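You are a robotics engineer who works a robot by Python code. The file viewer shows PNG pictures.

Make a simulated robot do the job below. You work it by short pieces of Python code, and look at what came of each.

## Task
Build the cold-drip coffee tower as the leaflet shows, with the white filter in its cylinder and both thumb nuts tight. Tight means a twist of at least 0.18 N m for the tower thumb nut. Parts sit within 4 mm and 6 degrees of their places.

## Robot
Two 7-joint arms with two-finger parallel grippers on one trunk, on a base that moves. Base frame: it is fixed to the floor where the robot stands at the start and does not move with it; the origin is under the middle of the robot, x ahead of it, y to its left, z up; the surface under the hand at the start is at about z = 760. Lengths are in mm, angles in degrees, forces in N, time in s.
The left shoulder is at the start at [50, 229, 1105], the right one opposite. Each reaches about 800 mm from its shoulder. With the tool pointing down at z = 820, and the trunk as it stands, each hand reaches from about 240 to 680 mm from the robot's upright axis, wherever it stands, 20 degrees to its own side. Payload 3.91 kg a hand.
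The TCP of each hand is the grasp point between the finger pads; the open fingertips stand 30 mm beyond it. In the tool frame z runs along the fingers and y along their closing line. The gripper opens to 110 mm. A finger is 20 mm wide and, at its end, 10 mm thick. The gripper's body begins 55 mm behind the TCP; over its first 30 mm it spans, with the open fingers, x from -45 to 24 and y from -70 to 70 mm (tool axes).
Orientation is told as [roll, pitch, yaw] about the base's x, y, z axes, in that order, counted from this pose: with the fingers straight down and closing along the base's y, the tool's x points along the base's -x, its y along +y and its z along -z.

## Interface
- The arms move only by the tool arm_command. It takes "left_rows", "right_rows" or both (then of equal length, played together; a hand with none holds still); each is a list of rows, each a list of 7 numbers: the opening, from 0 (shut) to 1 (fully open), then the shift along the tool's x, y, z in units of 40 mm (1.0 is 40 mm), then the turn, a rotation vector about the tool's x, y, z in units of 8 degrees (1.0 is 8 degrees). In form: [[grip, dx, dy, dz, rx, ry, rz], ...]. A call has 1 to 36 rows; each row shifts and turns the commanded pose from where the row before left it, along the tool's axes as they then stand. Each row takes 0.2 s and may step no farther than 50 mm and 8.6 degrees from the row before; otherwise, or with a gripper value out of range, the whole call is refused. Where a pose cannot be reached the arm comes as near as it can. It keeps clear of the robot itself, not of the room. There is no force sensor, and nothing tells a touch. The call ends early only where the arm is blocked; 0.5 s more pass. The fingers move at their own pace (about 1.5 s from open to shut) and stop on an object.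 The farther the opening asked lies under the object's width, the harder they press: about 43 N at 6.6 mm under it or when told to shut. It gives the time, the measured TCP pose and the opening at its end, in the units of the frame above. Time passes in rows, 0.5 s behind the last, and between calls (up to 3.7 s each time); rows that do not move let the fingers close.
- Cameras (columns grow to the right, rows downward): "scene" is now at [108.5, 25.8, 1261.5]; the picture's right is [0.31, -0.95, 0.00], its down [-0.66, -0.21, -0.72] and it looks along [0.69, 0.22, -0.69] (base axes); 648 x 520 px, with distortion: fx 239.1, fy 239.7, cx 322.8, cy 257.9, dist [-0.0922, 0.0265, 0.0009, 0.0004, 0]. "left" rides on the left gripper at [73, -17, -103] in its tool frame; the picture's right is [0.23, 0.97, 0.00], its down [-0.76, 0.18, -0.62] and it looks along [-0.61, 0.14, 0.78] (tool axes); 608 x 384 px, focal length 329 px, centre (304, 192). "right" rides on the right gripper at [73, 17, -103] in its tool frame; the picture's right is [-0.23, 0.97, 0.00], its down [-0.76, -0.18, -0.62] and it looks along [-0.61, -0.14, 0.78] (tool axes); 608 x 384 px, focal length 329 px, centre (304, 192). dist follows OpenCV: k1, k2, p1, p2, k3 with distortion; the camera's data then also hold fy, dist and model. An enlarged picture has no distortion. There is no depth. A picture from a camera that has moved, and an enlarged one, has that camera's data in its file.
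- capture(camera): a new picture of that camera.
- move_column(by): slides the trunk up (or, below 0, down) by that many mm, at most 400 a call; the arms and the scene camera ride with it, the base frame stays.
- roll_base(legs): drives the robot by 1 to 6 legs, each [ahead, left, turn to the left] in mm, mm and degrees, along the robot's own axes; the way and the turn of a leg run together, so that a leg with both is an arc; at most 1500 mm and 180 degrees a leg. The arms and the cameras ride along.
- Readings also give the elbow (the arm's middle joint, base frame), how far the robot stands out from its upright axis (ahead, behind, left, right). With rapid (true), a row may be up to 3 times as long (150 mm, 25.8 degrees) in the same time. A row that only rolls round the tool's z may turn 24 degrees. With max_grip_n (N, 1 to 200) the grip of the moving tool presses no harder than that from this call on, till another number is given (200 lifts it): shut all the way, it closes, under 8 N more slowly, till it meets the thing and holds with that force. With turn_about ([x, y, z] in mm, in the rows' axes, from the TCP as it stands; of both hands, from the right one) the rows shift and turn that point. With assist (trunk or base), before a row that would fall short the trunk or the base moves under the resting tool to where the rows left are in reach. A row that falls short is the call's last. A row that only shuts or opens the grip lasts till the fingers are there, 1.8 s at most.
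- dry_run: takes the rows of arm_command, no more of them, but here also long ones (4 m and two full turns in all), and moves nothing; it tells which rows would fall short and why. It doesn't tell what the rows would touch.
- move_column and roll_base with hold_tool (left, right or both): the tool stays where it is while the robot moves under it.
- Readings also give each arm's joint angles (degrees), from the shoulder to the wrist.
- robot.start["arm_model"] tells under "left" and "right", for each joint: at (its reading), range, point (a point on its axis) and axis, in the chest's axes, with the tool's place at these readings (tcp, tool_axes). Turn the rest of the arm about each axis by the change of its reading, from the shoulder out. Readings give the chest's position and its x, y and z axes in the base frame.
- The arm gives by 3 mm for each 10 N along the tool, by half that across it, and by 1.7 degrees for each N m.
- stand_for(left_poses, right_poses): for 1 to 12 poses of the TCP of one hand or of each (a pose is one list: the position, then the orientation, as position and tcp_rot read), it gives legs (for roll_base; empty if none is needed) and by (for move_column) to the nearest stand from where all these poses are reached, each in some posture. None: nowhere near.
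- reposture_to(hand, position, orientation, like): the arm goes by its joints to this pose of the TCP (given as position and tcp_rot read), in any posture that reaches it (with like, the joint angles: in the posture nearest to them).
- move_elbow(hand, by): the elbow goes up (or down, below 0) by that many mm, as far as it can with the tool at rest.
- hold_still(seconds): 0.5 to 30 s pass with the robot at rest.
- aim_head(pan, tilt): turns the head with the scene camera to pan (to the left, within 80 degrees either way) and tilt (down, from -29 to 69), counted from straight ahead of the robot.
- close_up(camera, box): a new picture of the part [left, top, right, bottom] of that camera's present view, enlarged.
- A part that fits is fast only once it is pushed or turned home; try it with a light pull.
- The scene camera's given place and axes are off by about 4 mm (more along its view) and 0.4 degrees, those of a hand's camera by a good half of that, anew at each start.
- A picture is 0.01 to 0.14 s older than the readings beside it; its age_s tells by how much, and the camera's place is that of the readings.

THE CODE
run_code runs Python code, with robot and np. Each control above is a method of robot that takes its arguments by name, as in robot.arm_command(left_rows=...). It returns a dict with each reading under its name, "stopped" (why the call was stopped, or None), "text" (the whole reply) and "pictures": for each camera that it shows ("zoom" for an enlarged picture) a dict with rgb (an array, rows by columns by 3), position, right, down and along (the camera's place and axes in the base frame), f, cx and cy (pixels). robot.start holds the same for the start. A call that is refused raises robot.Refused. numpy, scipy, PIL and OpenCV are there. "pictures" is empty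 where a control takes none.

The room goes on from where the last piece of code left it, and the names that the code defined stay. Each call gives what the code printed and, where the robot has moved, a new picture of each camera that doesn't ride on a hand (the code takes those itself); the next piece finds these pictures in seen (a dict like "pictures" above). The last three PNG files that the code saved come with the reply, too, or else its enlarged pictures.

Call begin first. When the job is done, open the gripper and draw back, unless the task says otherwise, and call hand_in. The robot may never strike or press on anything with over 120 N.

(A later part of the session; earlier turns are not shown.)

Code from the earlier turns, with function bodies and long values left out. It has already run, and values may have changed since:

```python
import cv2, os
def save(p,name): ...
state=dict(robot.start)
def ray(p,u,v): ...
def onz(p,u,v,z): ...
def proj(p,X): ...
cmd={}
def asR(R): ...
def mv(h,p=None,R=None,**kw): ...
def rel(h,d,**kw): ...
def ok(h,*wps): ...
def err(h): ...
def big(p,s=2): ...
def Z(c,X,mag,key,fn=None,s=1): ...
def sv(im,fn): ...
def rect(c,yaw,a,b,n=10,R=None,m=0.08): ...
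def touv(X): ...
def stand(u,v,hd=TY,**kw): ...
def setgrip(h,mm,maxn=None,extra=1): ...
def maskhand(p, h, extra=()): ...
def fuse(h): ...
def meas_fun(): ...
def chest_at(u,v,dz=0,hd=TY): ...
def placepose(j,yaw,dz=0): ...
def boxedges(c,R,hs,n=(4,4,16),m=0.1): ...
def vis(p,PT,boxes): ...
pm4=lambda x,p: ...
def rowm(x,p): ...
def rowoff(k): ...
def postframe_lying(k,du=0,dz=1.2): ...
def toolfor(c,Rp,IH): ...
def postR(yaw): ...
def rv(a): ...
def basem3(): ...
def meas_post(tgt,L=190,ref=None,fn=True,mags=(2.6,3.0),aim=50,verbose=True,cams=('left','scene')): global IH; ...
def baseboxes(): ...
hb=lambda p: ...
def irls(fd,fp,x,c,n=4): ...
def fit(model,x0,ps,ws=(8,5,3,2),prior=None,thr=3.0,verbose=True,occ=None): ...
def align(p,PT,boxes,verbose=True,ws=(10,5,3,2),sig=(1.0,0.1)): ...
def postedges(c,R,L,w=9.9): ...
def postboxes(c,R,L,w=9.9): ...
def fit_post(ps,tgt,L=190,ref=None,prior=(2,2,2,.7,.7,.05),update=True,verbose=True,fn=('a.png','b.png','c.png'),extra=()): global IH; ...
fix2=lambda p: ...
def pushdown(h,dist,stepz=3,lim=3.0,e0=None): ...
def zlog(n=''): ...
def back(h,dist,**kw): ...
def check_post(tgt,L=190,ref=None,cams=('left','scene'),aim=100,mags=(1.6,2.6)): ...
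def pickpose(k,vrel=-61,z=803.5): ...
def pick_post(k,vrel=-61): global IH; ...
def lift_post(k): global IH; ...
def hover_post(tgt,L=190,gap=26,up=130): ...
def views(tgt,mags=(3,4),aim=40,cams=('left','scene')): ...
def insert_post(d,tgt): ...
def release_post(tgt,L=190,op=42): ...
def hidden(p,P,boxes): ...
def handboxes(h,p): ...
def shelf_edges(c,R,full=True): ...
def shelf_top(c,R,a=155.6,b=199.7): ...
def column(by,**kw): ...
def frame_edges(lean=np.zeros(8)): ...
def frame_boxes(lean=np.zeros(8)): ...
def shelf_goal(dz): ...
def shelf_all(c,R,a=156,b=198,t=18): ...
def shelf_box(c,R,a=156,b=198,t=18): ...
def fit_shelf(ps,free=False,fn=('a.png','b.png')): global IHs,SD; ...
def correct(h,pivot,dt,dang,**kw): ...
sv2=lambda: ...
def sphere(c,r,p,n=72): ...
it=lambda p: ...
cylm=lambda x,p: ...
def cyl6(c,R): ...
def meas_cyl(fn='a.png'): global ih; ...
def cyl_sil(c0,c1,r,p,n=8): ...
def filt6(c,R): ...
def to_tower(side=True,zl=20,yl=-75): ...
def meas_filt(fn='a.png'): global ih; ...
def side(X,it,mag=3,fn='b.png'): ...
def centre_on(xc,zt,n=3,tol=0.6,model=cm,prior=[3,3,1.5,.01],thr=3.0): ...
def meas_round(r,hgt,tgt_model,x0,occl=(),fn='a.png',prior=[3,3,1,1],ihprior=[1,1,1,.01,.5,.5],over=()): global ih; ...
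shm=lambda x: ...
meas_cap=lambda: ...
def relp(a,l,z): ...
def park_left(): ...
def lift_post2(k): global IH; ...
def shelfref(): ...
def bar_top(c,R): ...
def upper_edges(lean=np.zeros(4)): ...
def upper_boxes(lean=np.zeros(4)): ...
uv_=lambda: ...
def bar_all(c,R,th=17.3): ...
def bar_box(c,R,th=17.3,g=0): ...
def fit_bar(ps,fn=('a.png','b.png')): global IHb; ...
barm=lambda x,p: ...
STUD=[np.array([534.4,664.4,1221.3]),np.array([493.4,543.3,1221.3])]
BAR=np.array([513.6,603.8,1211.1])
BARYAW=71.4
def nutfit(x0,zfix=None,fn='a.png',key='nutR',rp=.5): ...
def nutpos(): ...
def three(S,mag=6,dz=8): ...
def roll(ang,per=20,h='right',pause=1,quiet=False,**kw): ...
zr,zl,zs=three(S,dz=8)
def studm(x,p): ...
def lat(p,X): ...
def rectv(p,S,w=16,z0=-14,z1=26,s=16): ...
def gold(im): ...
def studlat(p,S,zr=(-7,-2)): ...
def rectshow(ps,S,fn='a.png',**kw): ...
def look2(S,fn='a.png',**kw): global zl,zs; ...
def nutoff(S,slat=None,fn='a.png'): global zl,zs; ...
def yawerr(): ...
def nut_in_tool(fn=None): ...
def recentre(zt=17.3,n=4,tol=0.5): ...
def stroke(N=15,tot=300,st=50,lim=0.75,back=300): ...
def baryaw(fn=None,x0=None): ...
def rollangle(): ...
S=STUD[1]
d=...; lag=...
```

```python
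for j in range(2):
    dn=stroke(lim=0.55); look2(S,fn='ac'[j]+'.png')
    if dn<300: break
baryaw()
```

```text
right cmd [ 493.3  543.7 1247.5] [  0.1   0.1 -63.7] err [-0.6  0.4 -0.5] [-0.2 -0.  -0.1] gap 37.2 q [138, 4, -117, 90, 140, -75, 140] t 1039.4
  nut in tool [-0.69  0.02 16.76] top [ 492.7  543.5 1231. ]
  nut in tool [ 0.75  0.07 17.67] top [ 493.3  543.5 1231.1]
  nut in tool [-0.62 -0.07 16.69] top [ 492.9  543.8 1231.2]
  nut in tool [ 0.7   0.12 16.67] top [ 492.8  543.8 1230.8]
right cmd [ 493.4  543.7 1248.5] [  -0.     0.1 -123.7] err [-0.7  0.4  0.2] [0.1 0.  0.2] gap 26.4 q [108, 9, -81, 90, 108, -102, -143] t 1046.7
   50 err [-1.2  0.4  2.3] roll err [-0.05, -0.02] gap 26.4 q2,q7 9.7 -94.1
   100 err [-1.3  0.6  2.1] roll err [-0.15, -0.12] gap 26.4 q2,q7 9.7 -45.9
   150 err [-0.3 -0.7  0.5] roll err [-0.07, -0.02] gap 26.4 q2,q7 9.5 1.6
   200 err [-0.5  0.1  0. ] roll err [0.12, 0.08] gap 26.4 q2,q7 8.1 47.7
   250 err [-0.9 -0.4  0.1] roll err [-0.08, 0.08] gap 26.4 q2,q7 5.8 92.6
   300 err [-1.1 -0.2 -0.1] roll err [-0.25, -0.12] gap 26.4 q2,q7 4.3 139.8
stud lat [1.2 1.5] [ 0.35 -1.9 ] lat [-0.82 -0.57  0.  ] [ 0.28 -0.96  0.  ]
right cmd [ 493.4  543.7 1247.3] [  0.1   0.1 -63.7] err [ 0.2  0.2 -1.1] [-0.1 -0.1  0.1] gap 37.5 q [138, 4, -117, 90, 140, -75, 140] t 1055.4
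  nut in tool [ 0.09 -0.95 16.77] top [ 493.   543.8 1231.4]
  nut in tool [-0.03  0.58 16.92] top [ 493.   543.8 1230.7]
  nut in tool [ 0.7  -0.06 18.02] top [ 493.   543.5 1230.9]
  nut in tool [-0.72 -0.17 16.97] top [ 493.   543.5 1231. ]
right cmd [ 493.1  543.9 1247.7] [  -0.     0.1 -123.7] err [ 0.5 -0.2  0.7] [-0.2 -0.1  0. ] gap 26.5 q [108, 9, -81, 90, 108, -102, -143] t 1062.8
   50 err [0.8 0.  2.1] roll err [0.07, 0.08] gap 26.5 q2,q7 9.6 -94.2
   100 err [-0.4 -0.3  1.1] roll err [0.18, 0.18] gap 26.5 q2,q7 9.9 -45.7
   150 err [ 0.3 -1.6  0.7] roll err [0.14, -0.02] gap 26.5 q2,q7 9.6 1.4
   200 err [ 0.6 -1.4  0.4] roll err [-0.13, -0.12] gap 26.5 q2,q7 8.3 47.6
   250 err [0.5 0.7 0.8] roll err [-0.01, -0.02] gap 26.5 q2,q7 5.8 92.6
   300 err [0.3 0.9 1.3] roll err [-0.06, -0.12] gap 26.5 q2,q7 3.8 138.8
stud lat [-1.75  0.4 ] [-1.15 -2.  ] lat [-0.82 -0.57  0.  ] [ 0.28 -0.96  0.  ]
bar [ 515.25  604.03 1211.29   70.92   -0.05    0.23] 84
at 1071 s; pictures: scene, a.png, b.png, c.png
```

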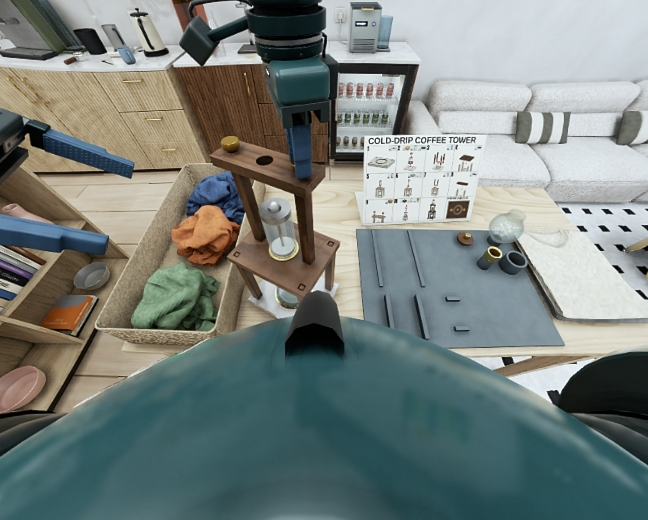

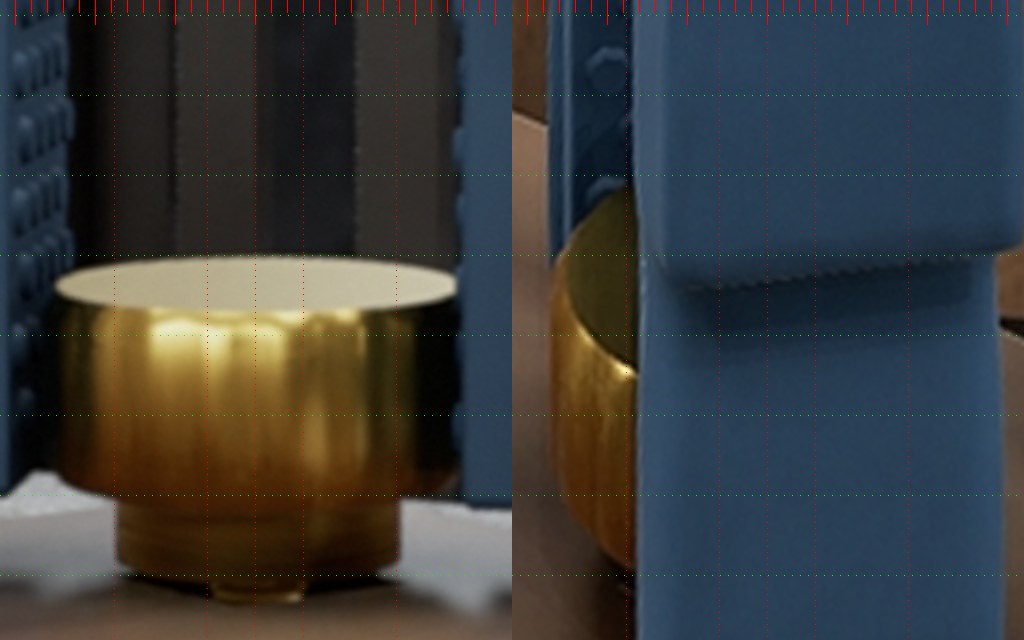

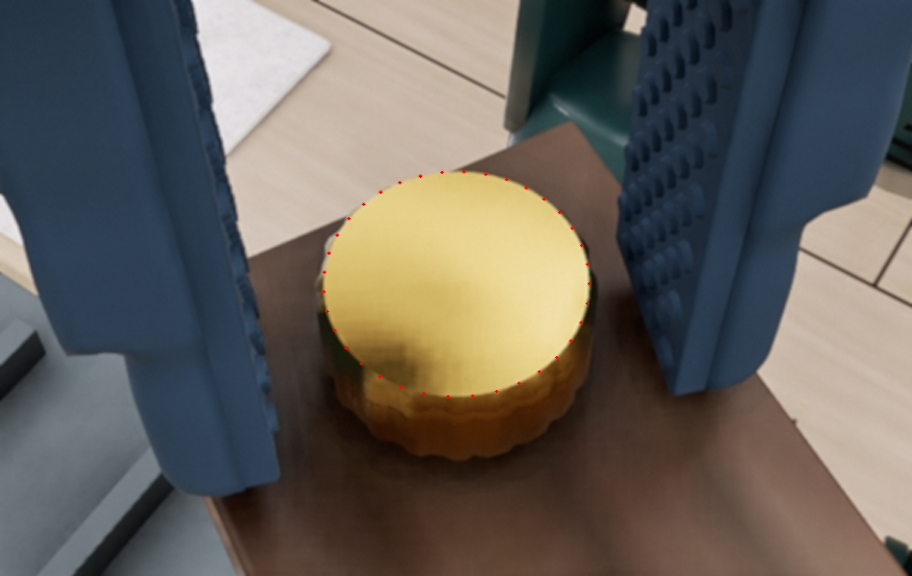

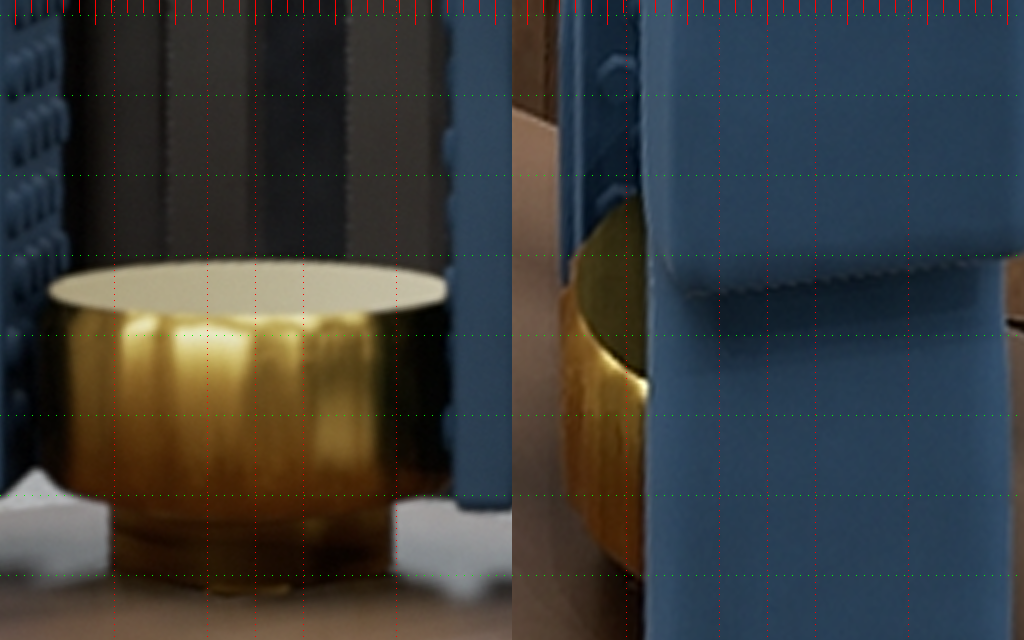

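```python
dn=stroke(tot=200,st=25,lim=0.55)
xb=baryaw()
while dn<315 and np.mean(yawerr())>-0.68 and xb[3]>68.6:
    roll(8,8,quiet=True); dn+=8
    print(dn,'roll err',yawerr(),'gap',state['right_finger_gap'],'err',err('right')[0].round(1),state['right_joint angles'][6],end=' '); xb=baryaw('a.png')
look2(S,'c.png')
```

```text
right cmd [ 493.1  543.9 1246.5] [  0.1   0.1 -63.7] err [0.8 0.6 1.1] [-0.3  0.  -0. ] gap 37.2 q [139, 4, -118, 90, 141, -75, 139] t 1071.2
  nut in tool [-0.99 -0.85 17.18] top [ 493.1  543.6 1229.8]
  nut in tool [ 0.01  0.35 17.26] top [ 493.2  543.6 1229.3]
right cmd [ 492.2  543.7 1246.6] [  -0.     0.1 -123.7] err [0.9 0.4 0.2] [-0.1  0.   0.1] gap 26.1 q [108, 9, -81, 90, 108, -101, -143] t 1076.4
   25 err [ 0.  -0.1  1.6] roll err [0.05, 0.08] gap 26.1 q2,q7 9.7 -118.3
   50 err [ 0.3 -0.5  1.4] roll err [-0.23, -0.32] gap 26.1 q2,q7 10.0 -94.4
   75 err [-0.7 -0.   1. ] roll err [-0.22, -0.02] gap 26.1 q2,q7 9.9 -70.0
   100 err [-1.4  0.1  1.1] roll err [-0.2, -0.12] gap 26.1 q2,q7 9.9 -45.9
   125 err [ 0.6 -0.5  0.4] roll err [-0.14, -0.12] gap 26.1 q2,q7 9.8 -22.5
   150 err [-0.1 -0.9  1.1] roll err [-0.24, -0.22] gap 26.1 q2,q7 9.6 1.1
   175 err [-0.5 -1.   1.1] roll err [-0.15, -0.12] gap 26.1 q2,q7 9.1 24.3
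   200 err [-0.9 -0.7  0.7] roll err [-0.09, -0.12] gap 26.1 q2,q7 8.2 47.4
bar [ 514.51  604.21 1211.24   70.89   -0.06    0.03] 87
208 roll err [-0.16, -0.12] gap 26.1 err [-1.  -0.4  1.2] 54.9 bar [ 514.26  604.39 1211.15   70.83   -0.08   -0.01] 87
216 roll err [0.01, -0.02] gap 26.1 err [-1.3 -0.2  0.3] 61.8 bar [ 514.15  604.38 1211.11   70.86   -0.04   -0.08] 80
224 roll err [-0.1, -0.02] gap 26.1 err [-0.6 -0.4  0.8] 69.0 bar [ 514.77  604.13 1211.09   70.87   -0.      0.04] 84
232 roll err [-0.29, -0.22] gap 26.1 err [-0.4 -0.4  0.8] 76.2 bar [ 514.6   604.02 1211.16   70.9     0.01    0.01] 78
240 roll err [-0.34, -0.32] gap 26.1 err [-0.6 -0.2  0.7] 82.9 bar [ 514.56  604.08 1211.16   70.83    0.03    0.06] 72
248 roll err [-0.32, -0.22] gap 26.1 err [-0.4 -0.5  0.8] 90.1 bar [ 514.43  603.82 1211.24   70.82    0.1     0.06] 73
256 roll err [-0.25, -0.32] gap 26.1 err [-0.5 -0.5  0.8] 97.4 bar [ 514.55  603.76 1211.13   70.83    0.13    0.06] 79
264 roll err [-0.49, -0.52] gap 26.0 err [-0.7 -0.2  0.3] 103.6 bar [ 514.28  603.96 1211.21   70.82    0.11    0.01] 75
272 roll err [-0.47, -0.42] gap 25.9 err [-0.2 -0.5  0.4] 112.4 bar [ 514.36  603.9  1211.29   70.54   -0.01    0.16] 80
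280 roll err [-0.6, -0.62] gap 25.9 err [-0.3 -0.5  0.5] 119.4 bar [ 514.41  604.04 1211.36   70.44   -0.01    0.15] 85
288 roll err [-0.56, -0.62] gap 25.9 err [-1.1 -1.   0.2] 128.4 bar [ 514.02  603.67 1211.32   70.31   -0.05    0.07] 82
296 roll err [-0.52, -0.42] gap 26.0 err [-0.9 -0.8  0.2] 135.5 bar [ 514.36  603.52 1211.3    70.23    0.16    0.04] 88
304 roll err [-0.38, -0.32] gap 26.0 err [-1.  -0.7  0.3] 142.7 bar [ 514.88  603.01 1211.49   69.68    0.18    0.09] 91
312 roll err [-0.71, -0.62] gap 26.0 err [-0.9 -0.8  0.6] 149.4 bar [ 515.31  603.15 1211.39   69.53    0.21    0.06] 91
320 roll err [-0.8, -0.82] gap 26.7 err [-0.8 -0.8  0.9] 156.3 bar [ 515.33  603.65 1211.53   69.28    0.2     0.1 ] 89
stud lat [-1.35 -0.5 ] [1.55 1.65] lat [-0.82 -0.57  0.  ] [ 0.28 -0.96  0.  ]
at 1092 s; pictures: scene, b.png, a.png, c.png
```

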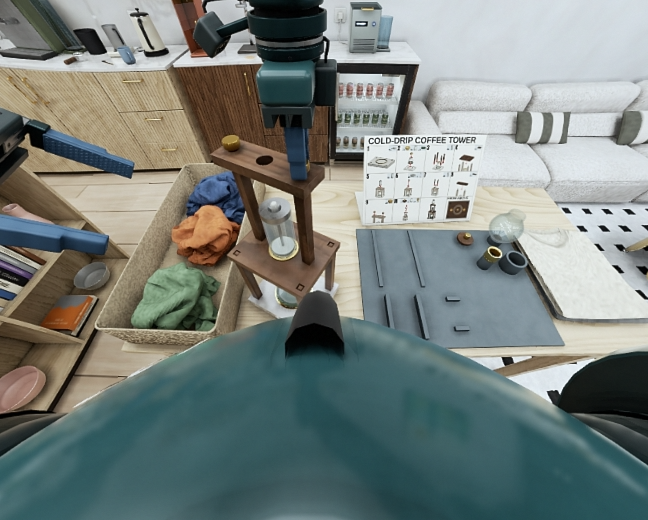

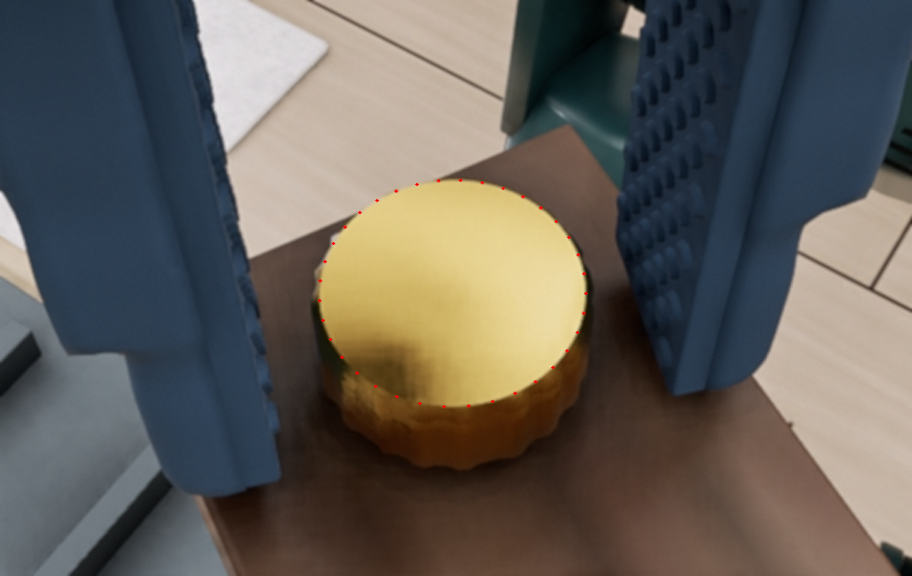

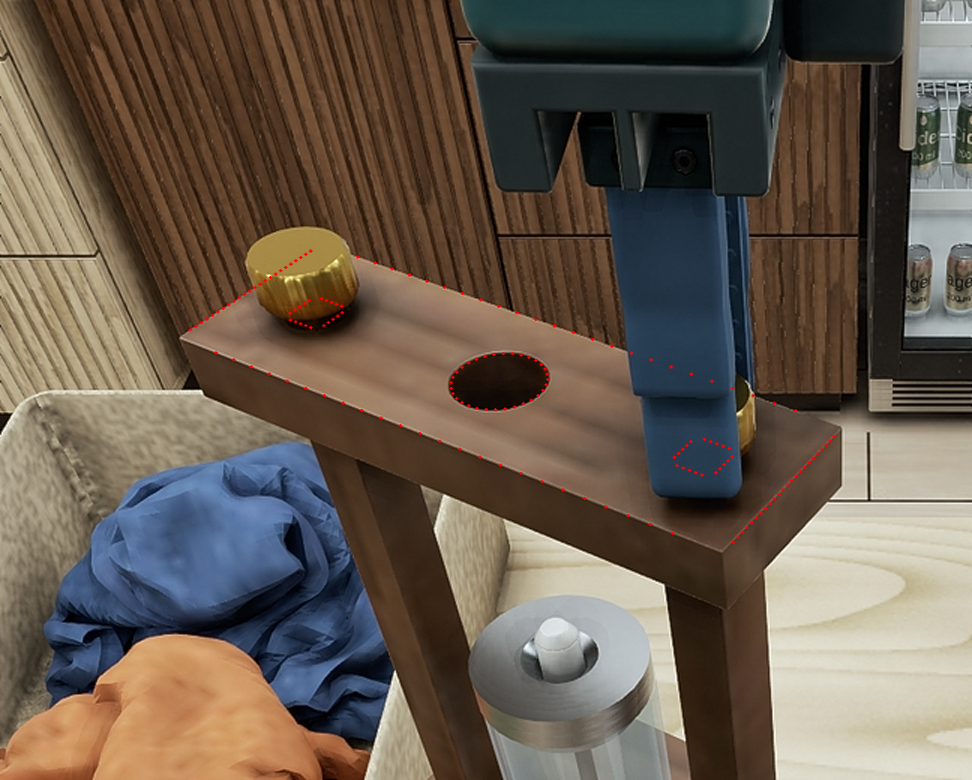

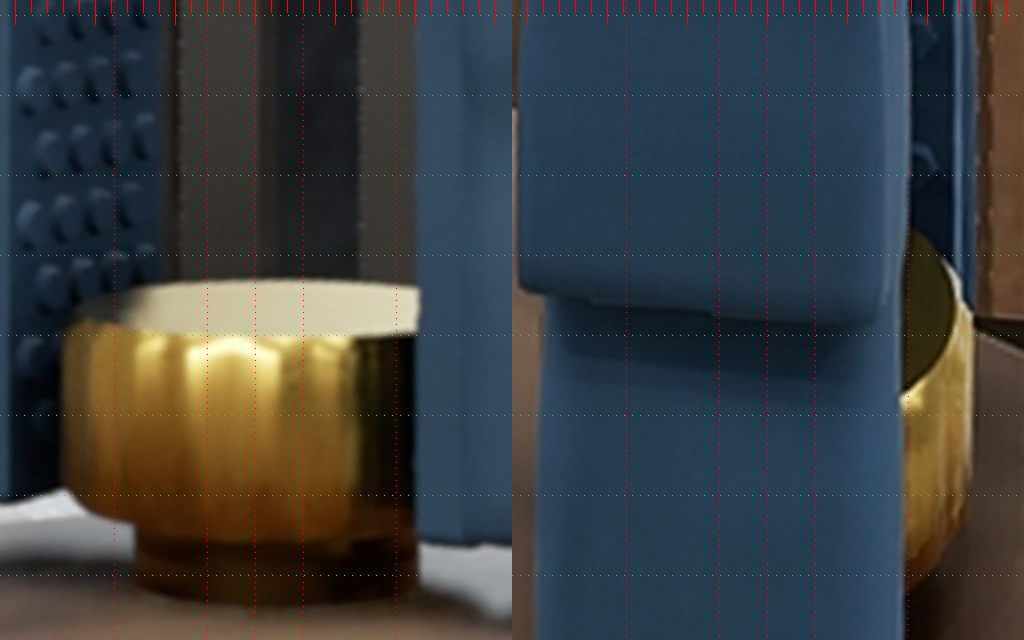

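```python
baryaw(); r0,p0=rollangle()
setgrip('right',37,200,1)
r1,p1=rollangle(); baryaw('b.png'); print(r0,r1,'torque ~',(r1-r0).mean()/1.7)
# independent check of the hand's spring-back from far background features
def camturn(p0,p1):
    g0,g1=[cv2.cvtColor(p['rgb'],cv2.COLOR_RGB2GRAY) for p in(p0,p1)]
    m=(maskhand(p0,'right')['mask']&maskhand(p1,'right')['mask']).astype(np.uint8); m=cv2.erode(m,np.ones((15,15),np.uint8))
    P=cv2.goodFeaturesToTrack(g0,300,0.01,7,mask=m); Q,st,er=cv2.calcOpticalFlowPyrLK(g0,g1,P,None,winSize=(17,17))
    P=P[st[:,0]==1,0]+.5; Q=Q[st[:,0]==1,0]+.5
    X=np.array([onz(p0,u,v,765) for u,v in P]); uv=touv(X[0]); on=np.array([touv(x)[0]>440 for x in X]); X[~on]=np.array([onz(p0,u,v,0) for u,v in P[~on]])
    t,R=p0['tool']
    def f(x):
        Y=(X-t-x[:3])@rv(R@x[3:])+t
        return (proj(p0,Y)-Q).ravel()
    x=irls(f,lambda x:x/np.array([2,2,3,.5,.5,2]),np.zeros(6),0.15,8); r=f(x); print('turn',x.round(2),len(P),np.median(np.abs(r)).round(2)); return x
try: camturn(p0,p1)
except Exception as e: print(e)
save(big(p1,2),'a.png')
```

```text
bar [ 515.4   603.67 1211.49   69.3     0.21    0.08] 88
right cmd [ 492.2  543.7 1245.4] [  0.    0.1 -83.7] err [-0.6 -0.7  0.8] [0.  0.  0.2] gap 37.5 q [141, 3, -121, 90, 144, -73, 157] t 1092.9
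bar [ 514.15  603.55 1211.37   70.97    0.12    0.06] 87
[-0.8  -0.82 -0.69] [-0.25 -0.22 -0.25] torque ~ 0.3117647058823529
turn [-0.33 -0.12 -0.24 -0.04 -0.01  0.61] 223 0.11
at 1093 s; pictures: scene, b.png, a.png
```

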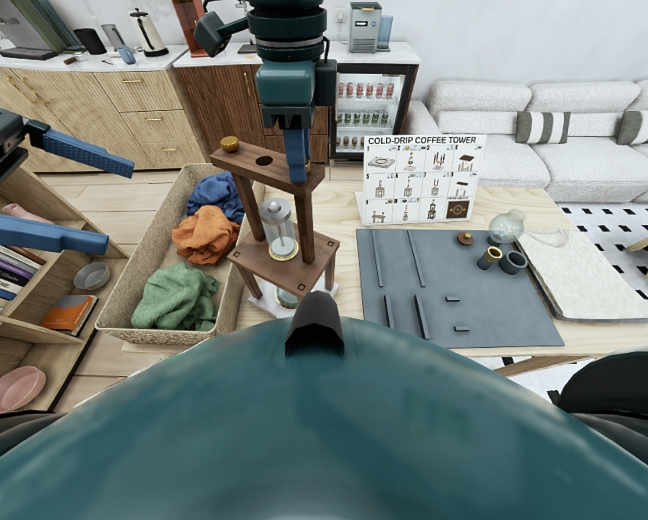

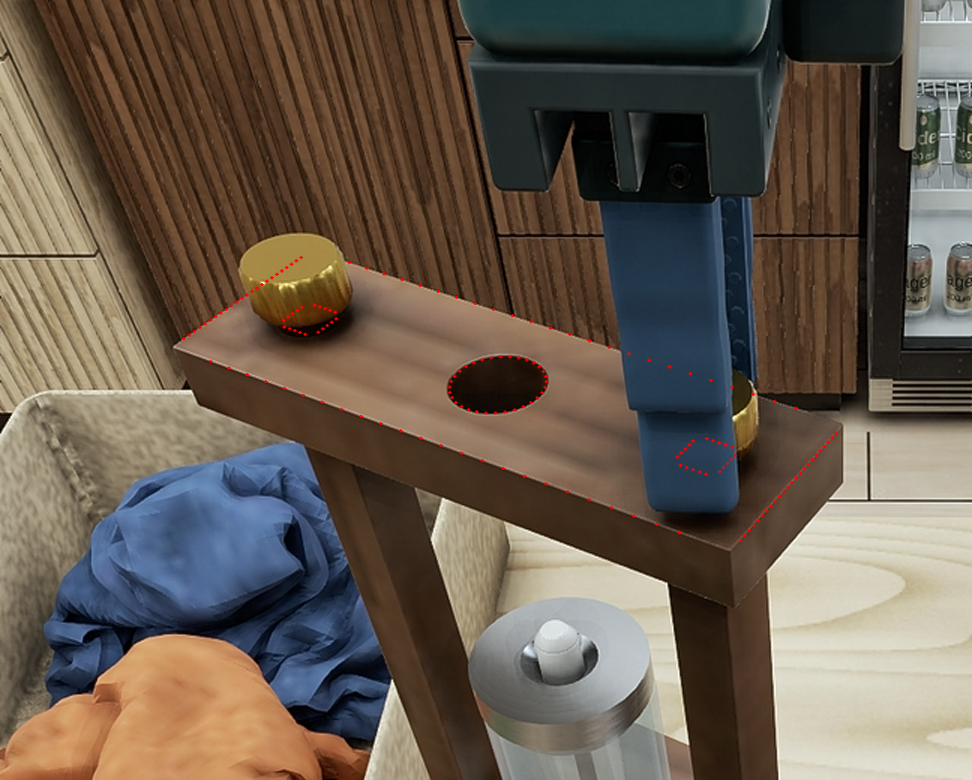

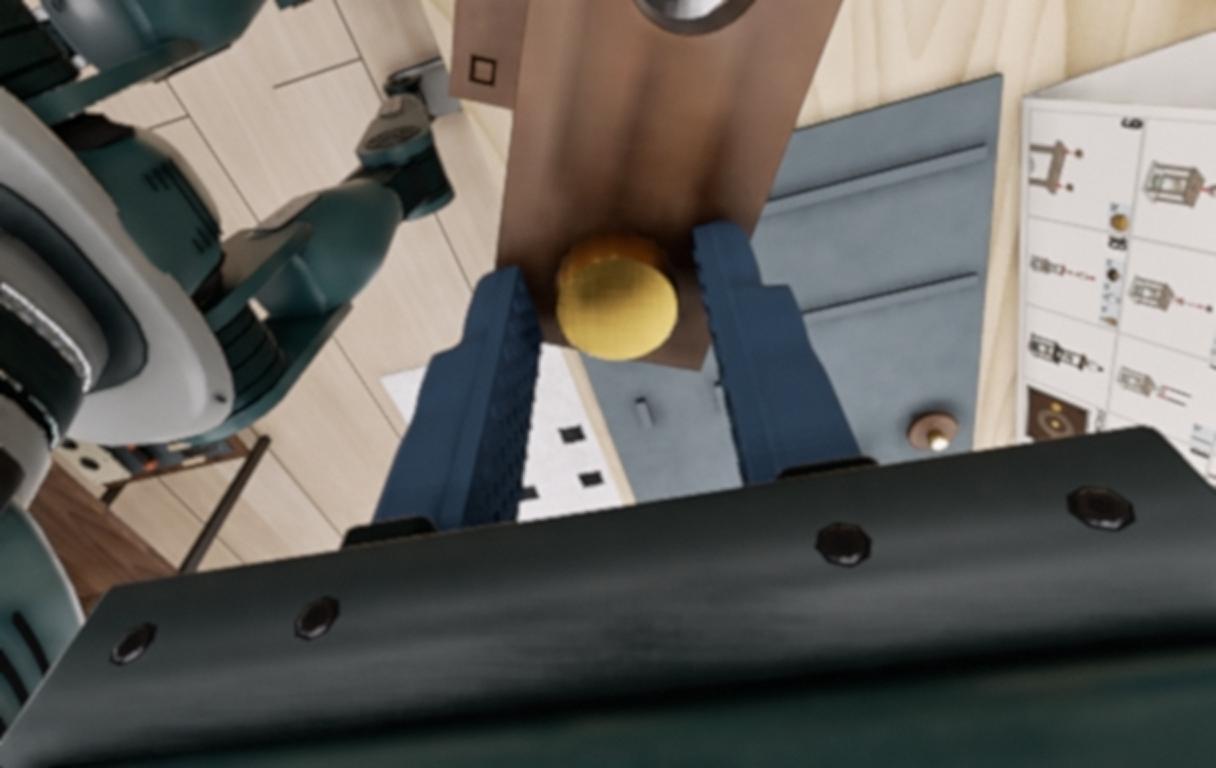

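```python
rel('right',[0,0,45],step=12)
roll(-155,20); fuse('right')
mv('left',[395.6,811.4,1270],[0,-50,-65])
S=STUD[0]
mv('right',[534.4,664.4,1290],[0,0,50],step=20)
mv('right',[534.4,664.4,1262],None,step=10)
IHn=np.array([0,0,33.]); k,c=nut_in_tool('a.png'); print(k,c)
rel('right',cmd['right'][1]@(k-[0,0,17.5]),step=5,free=False,pause=2)
IHn=np.array([0,0,17.3]); k,c=recentre(17.3,tol=0.6)
setgrip('right',0,15,1)
xb0=baryaw(); rr0,pp0=rollangle()
dn=0
while dn<14:
    roll(2,2,quiet=True); dn+=2
    print(dn,'roll err',yawerr(),'gap',state['right_finger_gap'],end=' '); xb=baryaw()
    if np.mean(yawerr())-rr0.mean()<-0.62 or xb[3]<xb0[3]-2.2: break
r0,p0=rollangle()
setgrip('right',37,200,1)
r1,p1=rollangle(); baryaw('b.png'); print(r0,r1,'torque ~',(r1-r0).mean()/1.7); camturn(p0,p1)
```

```text
right cmd [ 492.2  543.7 1290.4] [  0.    0.1 -83.7] err [-0.8 -0.6 -1.4] [0.  0.  0.2] gap 37.5 q [144, 3, -119, 85, 147, -79, 155] t 1094.3
right cmd [ 492.1  543.6 1290.1] [ 0.  -0.1 71.3] err [ 0.4 -0.  -0.1] [0.1 0.1 0.4] gap 37.5 q [122, 9, -91, 85, 122, -96, 15] t 1096.4
left cmd [ 395.6  811.4 1270. ] [  0. -50. -65.] err [-1.   1.4 -0.6] [-0.2 -0.1 -0.2] gap 109.8 q [63, 98, -43, 116, 142, -76, -53] t 1097.8
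right cmd [ 534.4  664.4 1290. ] [ 0.  0. 50.] err [-0.3 -1.3  0.5] [-0.  -0.2  0.3] gap 37.5 q [120, -19, -96, 41, 120, -101, 21] t 1099.9
right cmd [ 534.4  664.4 1262. ] [-0. -0. 50.] err [-0.6 -0.3  0.7] [-0.  -0.2  0.3] gap 37.5 q [118, -18, -98, 46, 120, -97, 23] t 1100.9
[ 0.19 -0.96 33.63] [ 534.24  663.11 1229.1 ]
right cmd [ 534.9  663.6 1246.1] [-0.1 -0.  50.1] err [ 0.2 -0.3 -0.3] [ 0.1 -0.1  0.3] gap 37.5 q [116, -16, -98, 49, 119, -95, 24] t 1102.2
  nut in tool [ 0.17  0.9  16.72] top [ 534.1  663.6 1228.8]
  nut in tool [-0.49  0.12 17.58] top [ 534.   663.4 1229. ]
right cmd [ 534.3  663.9 1246.5] [-0.1 -0.  50.1] err [-0.4 -1.  -0.1] [ 0.  -0.1  0.2] gap 26.7 q [116, -16, -98, 49, 119, -95, 25] t 1104.5
bar [ 514.11  603.44 1211.53   70.94    0.05    0.08] 88
2 roll err [-0.42, -0.31] gap 26.8 bar [ 513.92  603.56 1211.53   70.75    0.07    0.02] 86
4 roll err [-0.48, -0.41] gap 26.8 bar [ 513.9   603.56 1211.55   70.73    0.06    0.02] 85
6 roll err [-0.25, -0.21] gap 26.7 bar [ 513.67  603.9  1211.54   70.73    0.03   -0.04] 86
8 roll err [-0.33, -0.31] gap 26.7 bar [ 513.67  603.77 1211.57   70.79    0.05   -0.05] 89
10 roll err [-0.4, -0.21] gap 26.4 bar [ 513.66  603.62 1211.63   70.83    0.07    0.03] 89
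12 roll err [-0.17, -0.11] gap 26.3 bar [ 513.67  603.92 1211.56   70.9     0.06   -0.07] 83
14 roll err [-0.38, -0.31] gap 26.3 bar [ 513.35  603.75 1211.53   70.77    0.03   -0.07] 82
right cmd [ 534.3  663.9 1246.5] [-0.  -0.1 36.1] err [-0.8 -0.2 -0.6] [-0.  -0.1  0.1] gap 37.2 q [117, -17, -100, 49, 121, -94, 38] t 1109.2
bar [ 514.04  603.56 1211.4    70.86    0.02    0.04] 87
[-0.38 -0.31 -0.43] [-0.08 -0.11 -0.17] torque ~ 0.14901960784313728
Traceback (most recent call last):
  File "code147", line 19, in <module>
    r1,p1=rollangle(); baryaw('b.png'); print(r0,r1,'torque ~',(r1-r0).mean()/1.7); camturn(p0,p1)
                                                                                    ~~~~~~~^^^^^^^
  File "code146", line 10, in camturn
    X=np.array([onz(p0,u,v,765) for u,v in P]); uv=touv(X[0]); on=np.array([touv(x)[0]>440 for x in X]); X[~on]=np.array([onz(p0,u,v,0) for u,v in P[~on]])
                                                                                                         ~^^^^^
ValueError: shape mismatch: value array of shape (0,) could not be broadcast to indexing result of shape (0,3)
at 1109 s; pictures: scene, a.png, b.png
```

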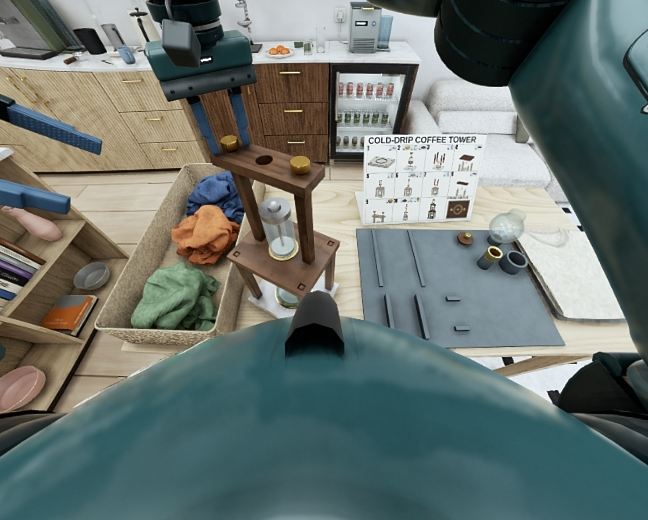

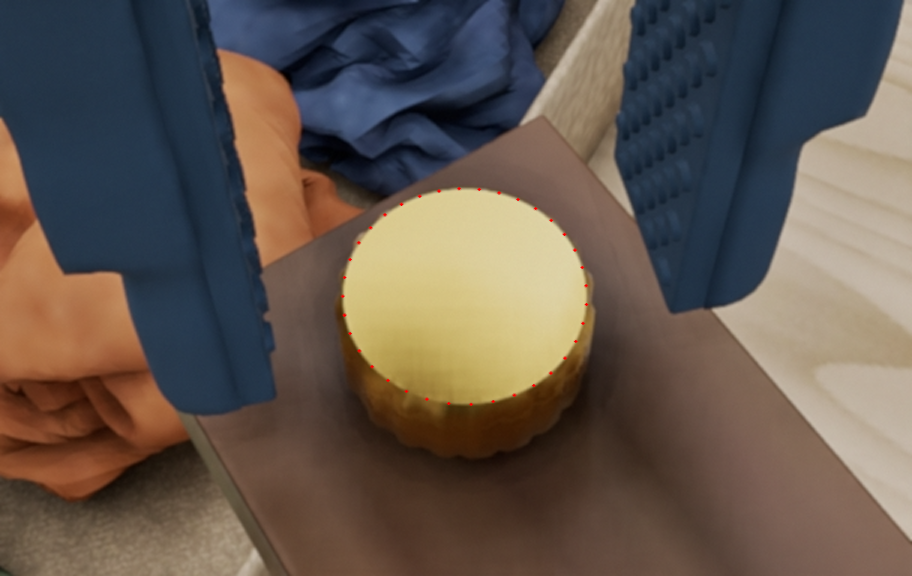

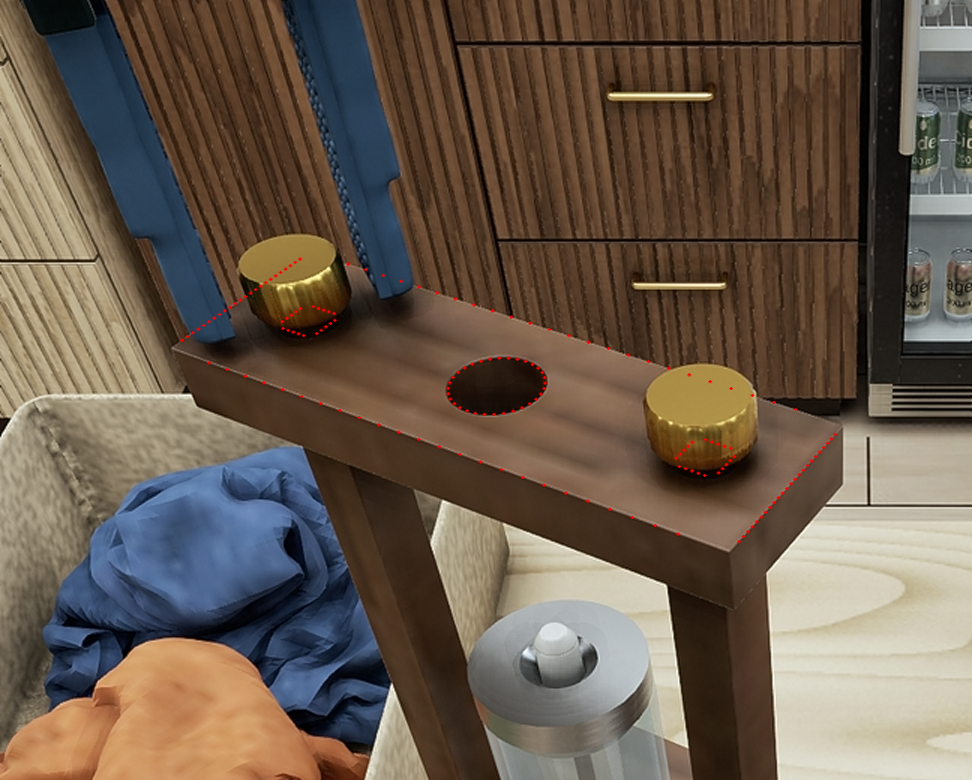

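```python
def camturn(p0,p1):
    g0,g1=[cv2.cvtColor(p['rgb'],cv2.COLOR_RGB2GRAY) for p in(p0,p1)]
    ex=[rect(BAR,BARYAW,200,80,2)[0],rect(BAR-[0,0,20],BARYAW,200,80,2)[0]]
    m=(maskhand(p0,'right',[np.vstack(ex)])['mask']&maskhand(p1,'right')['mask']).astype(np.uint8); m=cv2.erode(m,np.ones((15,15),np.uint8))
    P=cv2.goodFeaturesToTrack(g0,300,0.01,7,mask=m); Q,st,er=cv2.calcOpticalFlowPyrLK(g0,g1,P,None,winSize=(17,17))
    P=P[st[:,0]==1,0]+.5; Q=Q[st[:,0]==1,0]+.5
    X=np.array([p0['position']+ray(p0,u,v)[1]*700 for u,v in P]); t,R=p0['tool']
    def f(x):
        Y=(X-t-x[:3])@rv(R@x[3:])+t
        return (proj(p0,Y)-Q).ravel()
    x=irls(f,lambda x:x/np.array([.5,.5,1,.3,.3,2])*.3,np.zeros(6),0.15,8); r=f(x); print('turn',x.round(2),len(P),np.median(np.abs(r)).round(2)); return x
camturn(p0,p1)
roll(2,2,quiet=True)
setgrip('right',0,26,1)
xb0=baryaw(); rr0,pp0=rollangle(); print(rr0)
dn=0
while dn<16:
    roll(2,2,quiet=True); dn+=2
    print(dn,'roll err',yawerr(),'gap',state['right_finger_gap'],end=' '); xb=baryaw()
    if np.mean(yawerr())<-0.75 or xb[3]<xb0[3]-2.0: break
r0,p0=rollangle()
setgrip('right',37,200,1)
r1,p1=rollangle(); baryaw('b.png'); print(r0,r1,'torque ~',(r1-r0).mean()/1.7); camturn(p0,p1)
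```

```text
turn [-0.22  0.15  0.01  0.02 -0.    0.25] 242 0.16
right cmd [ 534.3  663.9 1246.5] [-0.  -0.1 34.1] err [-0.8 -0.4 -0.4] [ 0.  -0.1  0. ] gap 26.0 q [117, -17, -100, 49, 121, -94, 40] t 1110.9
bar [ 513.78  603.74 1211.54   70.99    0.08    0.02] 87
[-0.04 -0.01 -0.07]
2 roll err [-0.45, -0.41] gap 26.0 bar [ 512.92  604.05 1211.53   69.96   -0.02   -0.03] 89
4 roll err [-0.51, -0.51] gap 25.9 bar [ 512.76  604.22 1211.56   69.76    0.04   -0.06] 84
6 roll err [-0.48, -0.51] gap 25.9 bar [ 512.48  604.92 1211.43   69.39   -0.01   -0.14] 87
8 roll err [-0.56, -0.41] gap 25.9 bar [ 512.53  605.28 1211.57   69.01    0.06   -0.08] 84
10 roll err [-0.72, -0.71] gap 25.9 bar [ 512.51  604.97 1211.25   68.51   -0.25   -0.02] 87
right cmd [ 534.3  663.9 1246.5] [-0.  -0.1 24.1] err [-1.   0.3 -0.2] [-0.1 -0.   0.1] gap 36.9 q [118, -17, -100, 48, 122, -94, 50] t 1114.4
bar [ 514.11  603.34 1211.25   70.9    -0.03    0.03] 87
[-0.72 -0.71 -0.63] [-0.13 -0.01 -0.04] torque ~ 0.3686274509803921
turn [-0.01  0.11  0.09  0.01  0.02  0.67] 262 0.12
at 1114 s; pictures: scene, b.png
```

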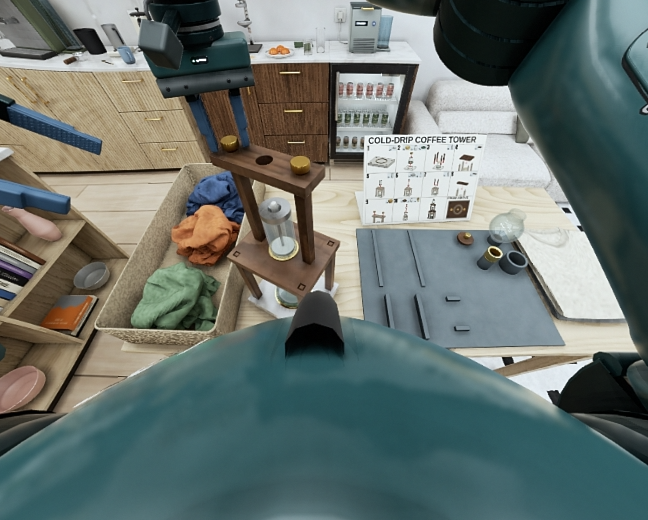

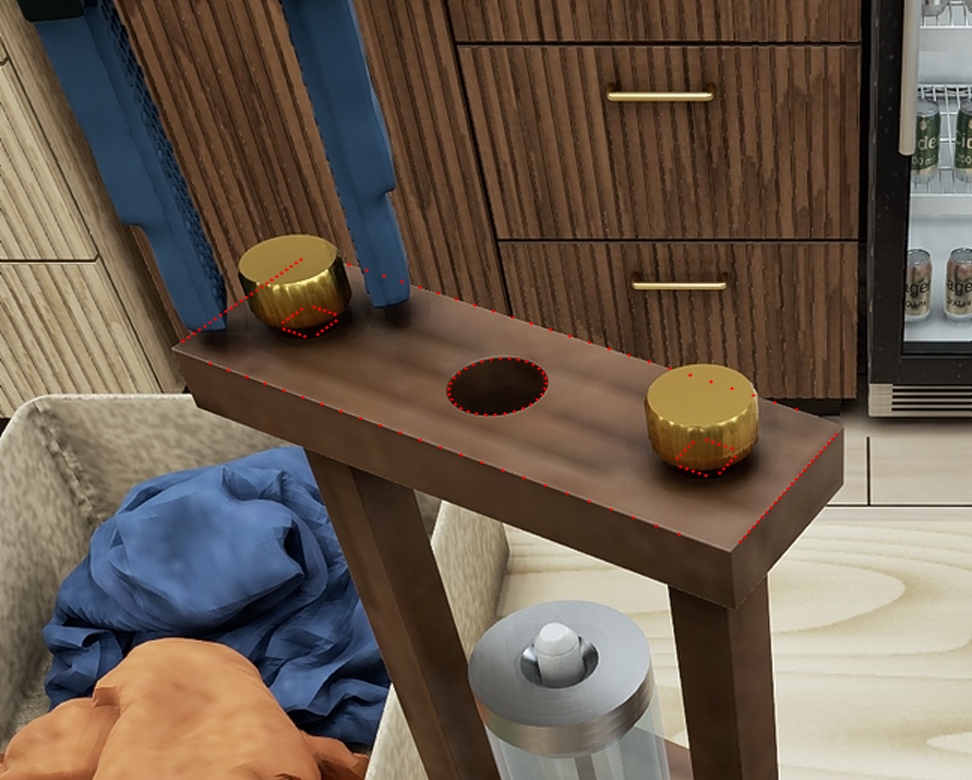

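```python
rel('right',[0,0,40],step=12)
S=STUD[1]
mv('right',[493.2,543.5,1287],[0,0,50],step=20)
mv('right',[493.2,543.5,1263],None,step=10)
IHn=np.array([0,0,33.]); k,c=nut_in_tool('a.png'); print(k,c)
assert np.hypot(k[0],k[1])<3
rel('right',cmd['right'][1]@(k-[0,0,17.5]),step=5,free=False,pause=2)
IHn=np.array([0,0,17.3]); k,c=recentre(17.3,tol=0.6)
setgrip('right',0,26,1)
xb0=baryaw(); rr0,pp0=rollangle(); print(rr0)
dn=0
while dn<24:
    roll(2,2,quiet=True); dn+=2
    print(dn,'roll err',yawerr(),'gap',state['right_finger_gap'],end=' '); xb=baryaw()
    if np.mean(yawerr())<rr0.mean()-0.7 or xb[3]<xb0[3]-2.0: break
r0,p0=rollangle()
setgrip('right',37,200,1)
r1,p1=rollangle(); baryaw('b.png'); print(r0,r1,'torque ~',(r1-r0).mean()/1.7); camturn(p0,p1)
```

```text
right cmd [ 534.3  663.9 1286.5] [-0.  -0.1 24.1] err [-1.  -0.3  1.2] [-0.1 -0.   0. ] gap 36.9 q [121, -19, -99, 41, 124, -99, 47] t 1115.6
right cmd [ 493.2  543.5 1287. ] [ 0.  0. 50.] err [-1.4  1.4 -1.6] [-0.2 -0.1  0.2] gap 36.9 q [124, 8, -94, 85, 123, -94, 36] t 1117.6
right cmd [ 493.2  543.5 1263. ] [-0.  0. 50.] err [ 0.1  0.5 -0.3] [-0.1  0.1  0.1] gap 36.9 q [122, 9, -95, 88, 122, -91, 37] t 1118.6
[ 1.82 -0.03 33.81] [ 491.97  542.33 1228.91]
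right cmd [ 492.1  542.2 1246.6] [-0.  0. 50.] err [-0.   0.2 -0.2] [-0.1 -0.  -0.1] gap 36.9 q [121, 10, -96, 90, 120, -90, 38] t 1119.9
  nut in tool [-0.32 -0.28 17.86] top [ 492.5  542.3 1228.6]
right cmd [ 492.1  542.2 1246.6] [-0.  0. 50.] err [ 0.  -0.2 -0.2] [-0.2  0.  -0.1] gap 26.2 q [121, 10, -96, 90, 120, -90, 38] t 1121.1
bar [ 514.27  604.   1211.11   70.94    0.02   -0.06] 74
[0.08 0.04 0.03]
2 roll err [-0.4, -0.36] gap 26.2 bar [ 515.91  603.42 1211.3    69.97    0.23    0.07] 82
4 roll err [-0.5, -0.56] gap 26.2 bar [ 516.37  602.65 1211.32   69.85    0.31    0.11] 87
6 roll err [-0.62, -0.66] gap 26.3 bar [ 516.13  602.72 1211.37   69.68    0.27    0.09] 87
8 roll err [-0.28, -0.26] gap 26.2 bar [ 516.02  602.83 1211.32   69.71    0.28    0.04] 85
10 roll err [-0.37, -0.36] gap 26.2 bar [ 516.04  602.72 1211.34   69.73    0.28    0.06] 84
12 roll err [-0.26, -0.26] gap 26.2 bar [ 514.76  603.16 1211.34   70.64    0.15    0.12] 82
14 roll err [-0.25, -0.16] gap 26.1 bar [ 515.64  603.24 1211.06   70.59    0.12    0.15] 86
16 roll err [-0.43, -0.36] gap 26.1 bar [ 516.12  603.33 1210.89   70.7     0.23    0.07] 82
18 roll err [-0.4, -0.36] gap 26.1 bar [ 515.99  603.29 1211.11   70.43    0.13    0.14] 83
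20 roll err [-0.41, -0.36] gap 26.0 bar [ 517.75  603.05 1210.99   69.97    0.3     0.08] 78
22 roll err [-0.58, -0.56] gap 26.0 bar [ 518.09  602.41 1211.08   69.48    0.37    0.05] 85
24 roll err [-0.36, -0.36] gap 26.0 bar [ 517.59  602.23 1211.5    69.67    0.31    0.04] 60
right cmd [ 492.1  542.2 1246.6] [-0.  0. 26.] err [ 0.4 -1.4 -0. ] [ 0.2  0.1 -0.3] gap 36.9 q [124, 10, -100, 90, 123, -87, 61] t 1128.8
bar [ 514.79  603.82 1211.     71.03    0.11   -0.09] 83
[-0.36 -0.36 -0.42] [0.29 0.34 0.1 ] torque ~ 0.36666666666666664
turn [-0.19  0.08 -0.16  0.03 -0.02  0.63] 239 0.19
at 1129 s; pictures: scene, a.png, b.png
```

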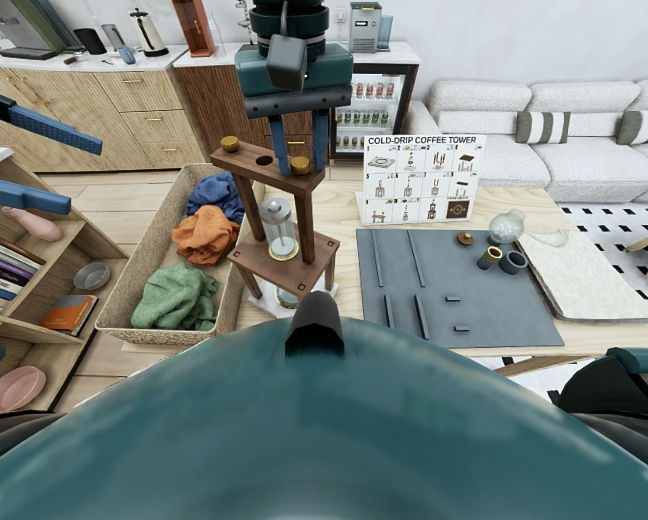

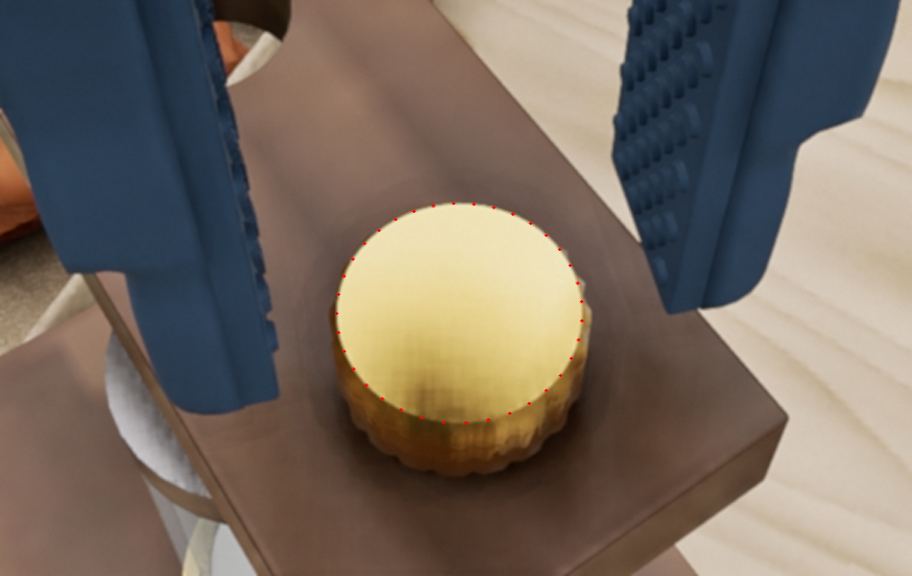

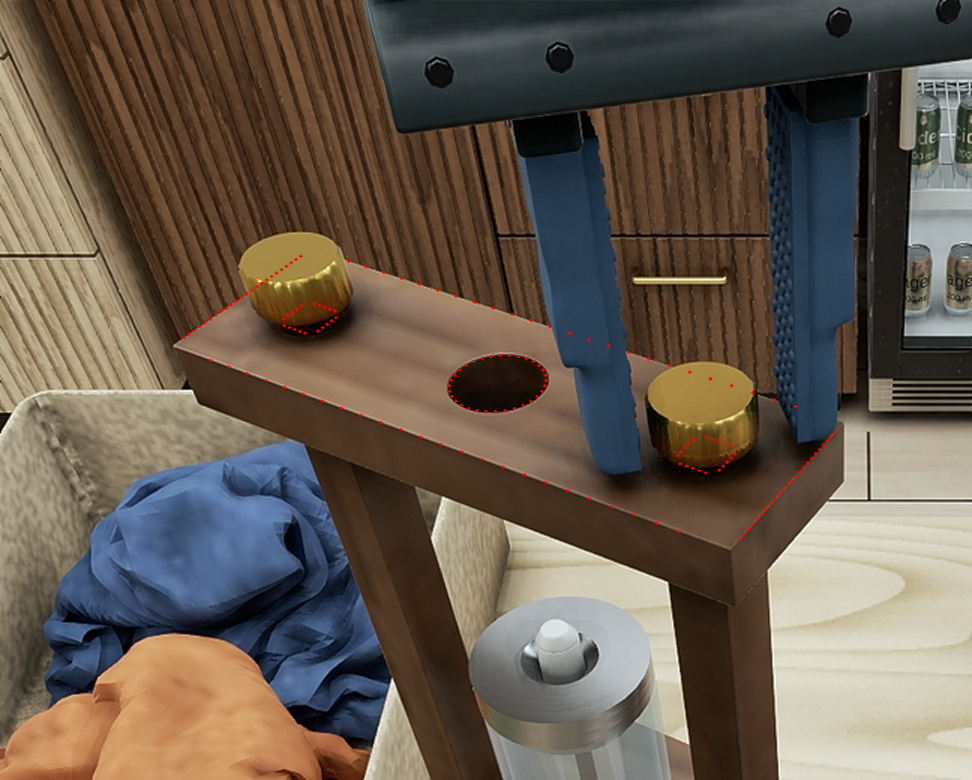

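```python
rel('right',[0,0,50],step=12)
mv('right',[535,510,1305],[0,0,60])
mv('left',[330,900,1280],[0,-35,-58])
park_left()
stand(225,120)
V=np.array([717.7,12.4,840.2])
mv('right',[680,120,1200],[0,0,40])
column(-110)
setgrip('right',66,200)
for yw in (40,20,0,-20): print(yw,ok('right',(V+[0,0,180],asR([0,0,yw])),(V+[0,0,8],asR([0,0,yw]))))
Z('scene',V+[40,-20,0],4,'valS','a.png',1.5);
```

```text
right cmd [ 492.1  542.2 1296.6] [-0.  0. 26.] err [-1.2  0.8  0.2] [ 0.3  0.1 -0.3] gap 36.9 q [128, 9, -97, 84, 127, -93, 58] t 1130.2
right cmd [ 535.  510. 1305.] [ 0.  0. 60.] err [-0.2 -0.5  0.4] [ 0.1 -0.   0.1] gap 36.9 q [122, 13, -93, 81, 120, -99, 19] t 1131.8
left cmd [ 330.  900. 1280.] [  0. -35. -58.] err [-0.4  1.5  0.3] [-0.2 -0.1  0. ] gap 109.8 q [64, 110, -41, 110, 138, -90, -56] t 1133.2
left cmd [ 159.6 1106.3 1215. ] [  0. -15. -50.] err [-0.9  0.4  2.3] [0.  0.  0.2] gap 109.8 q [66, 125, -62, 84, 118, -100, -93] t 1135.7
left elbow uv [  79.96  919.81 1349.  ] wrist [ 306.17 1110.23 1401.25]
[202.6, 155.0, 9.3] [204.5, 156.5, 1274.7] [488.0, 295.0, 742.0, 341.0] None
stand uv [ 226.64  122.27 1274.7 ]
right cmd [ 680.  120. 1200.] [ 0.  0. 40.] err [ 0.2 -0.5  0.3] [ 0.2 -0.1  0. ] gap 36.9 q [115, 31, -102, 94, 111, -89, 31] t 1141.2
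[203.0, 156.4, 1166.8] [-385.0, 118.0]
right cmd [ 680.1  119.4 1090.1] [ 0.2 -0.1 40.1] err [ 0.  -0.2  0.6] [-0. -0. -0.] gap 66.1 q [115, 31, -103, 94, 111, -89, 31] t 1144.7
40 True
20 True
0 True
-20 True
at 1145 s; pictures: scene, a.png
```

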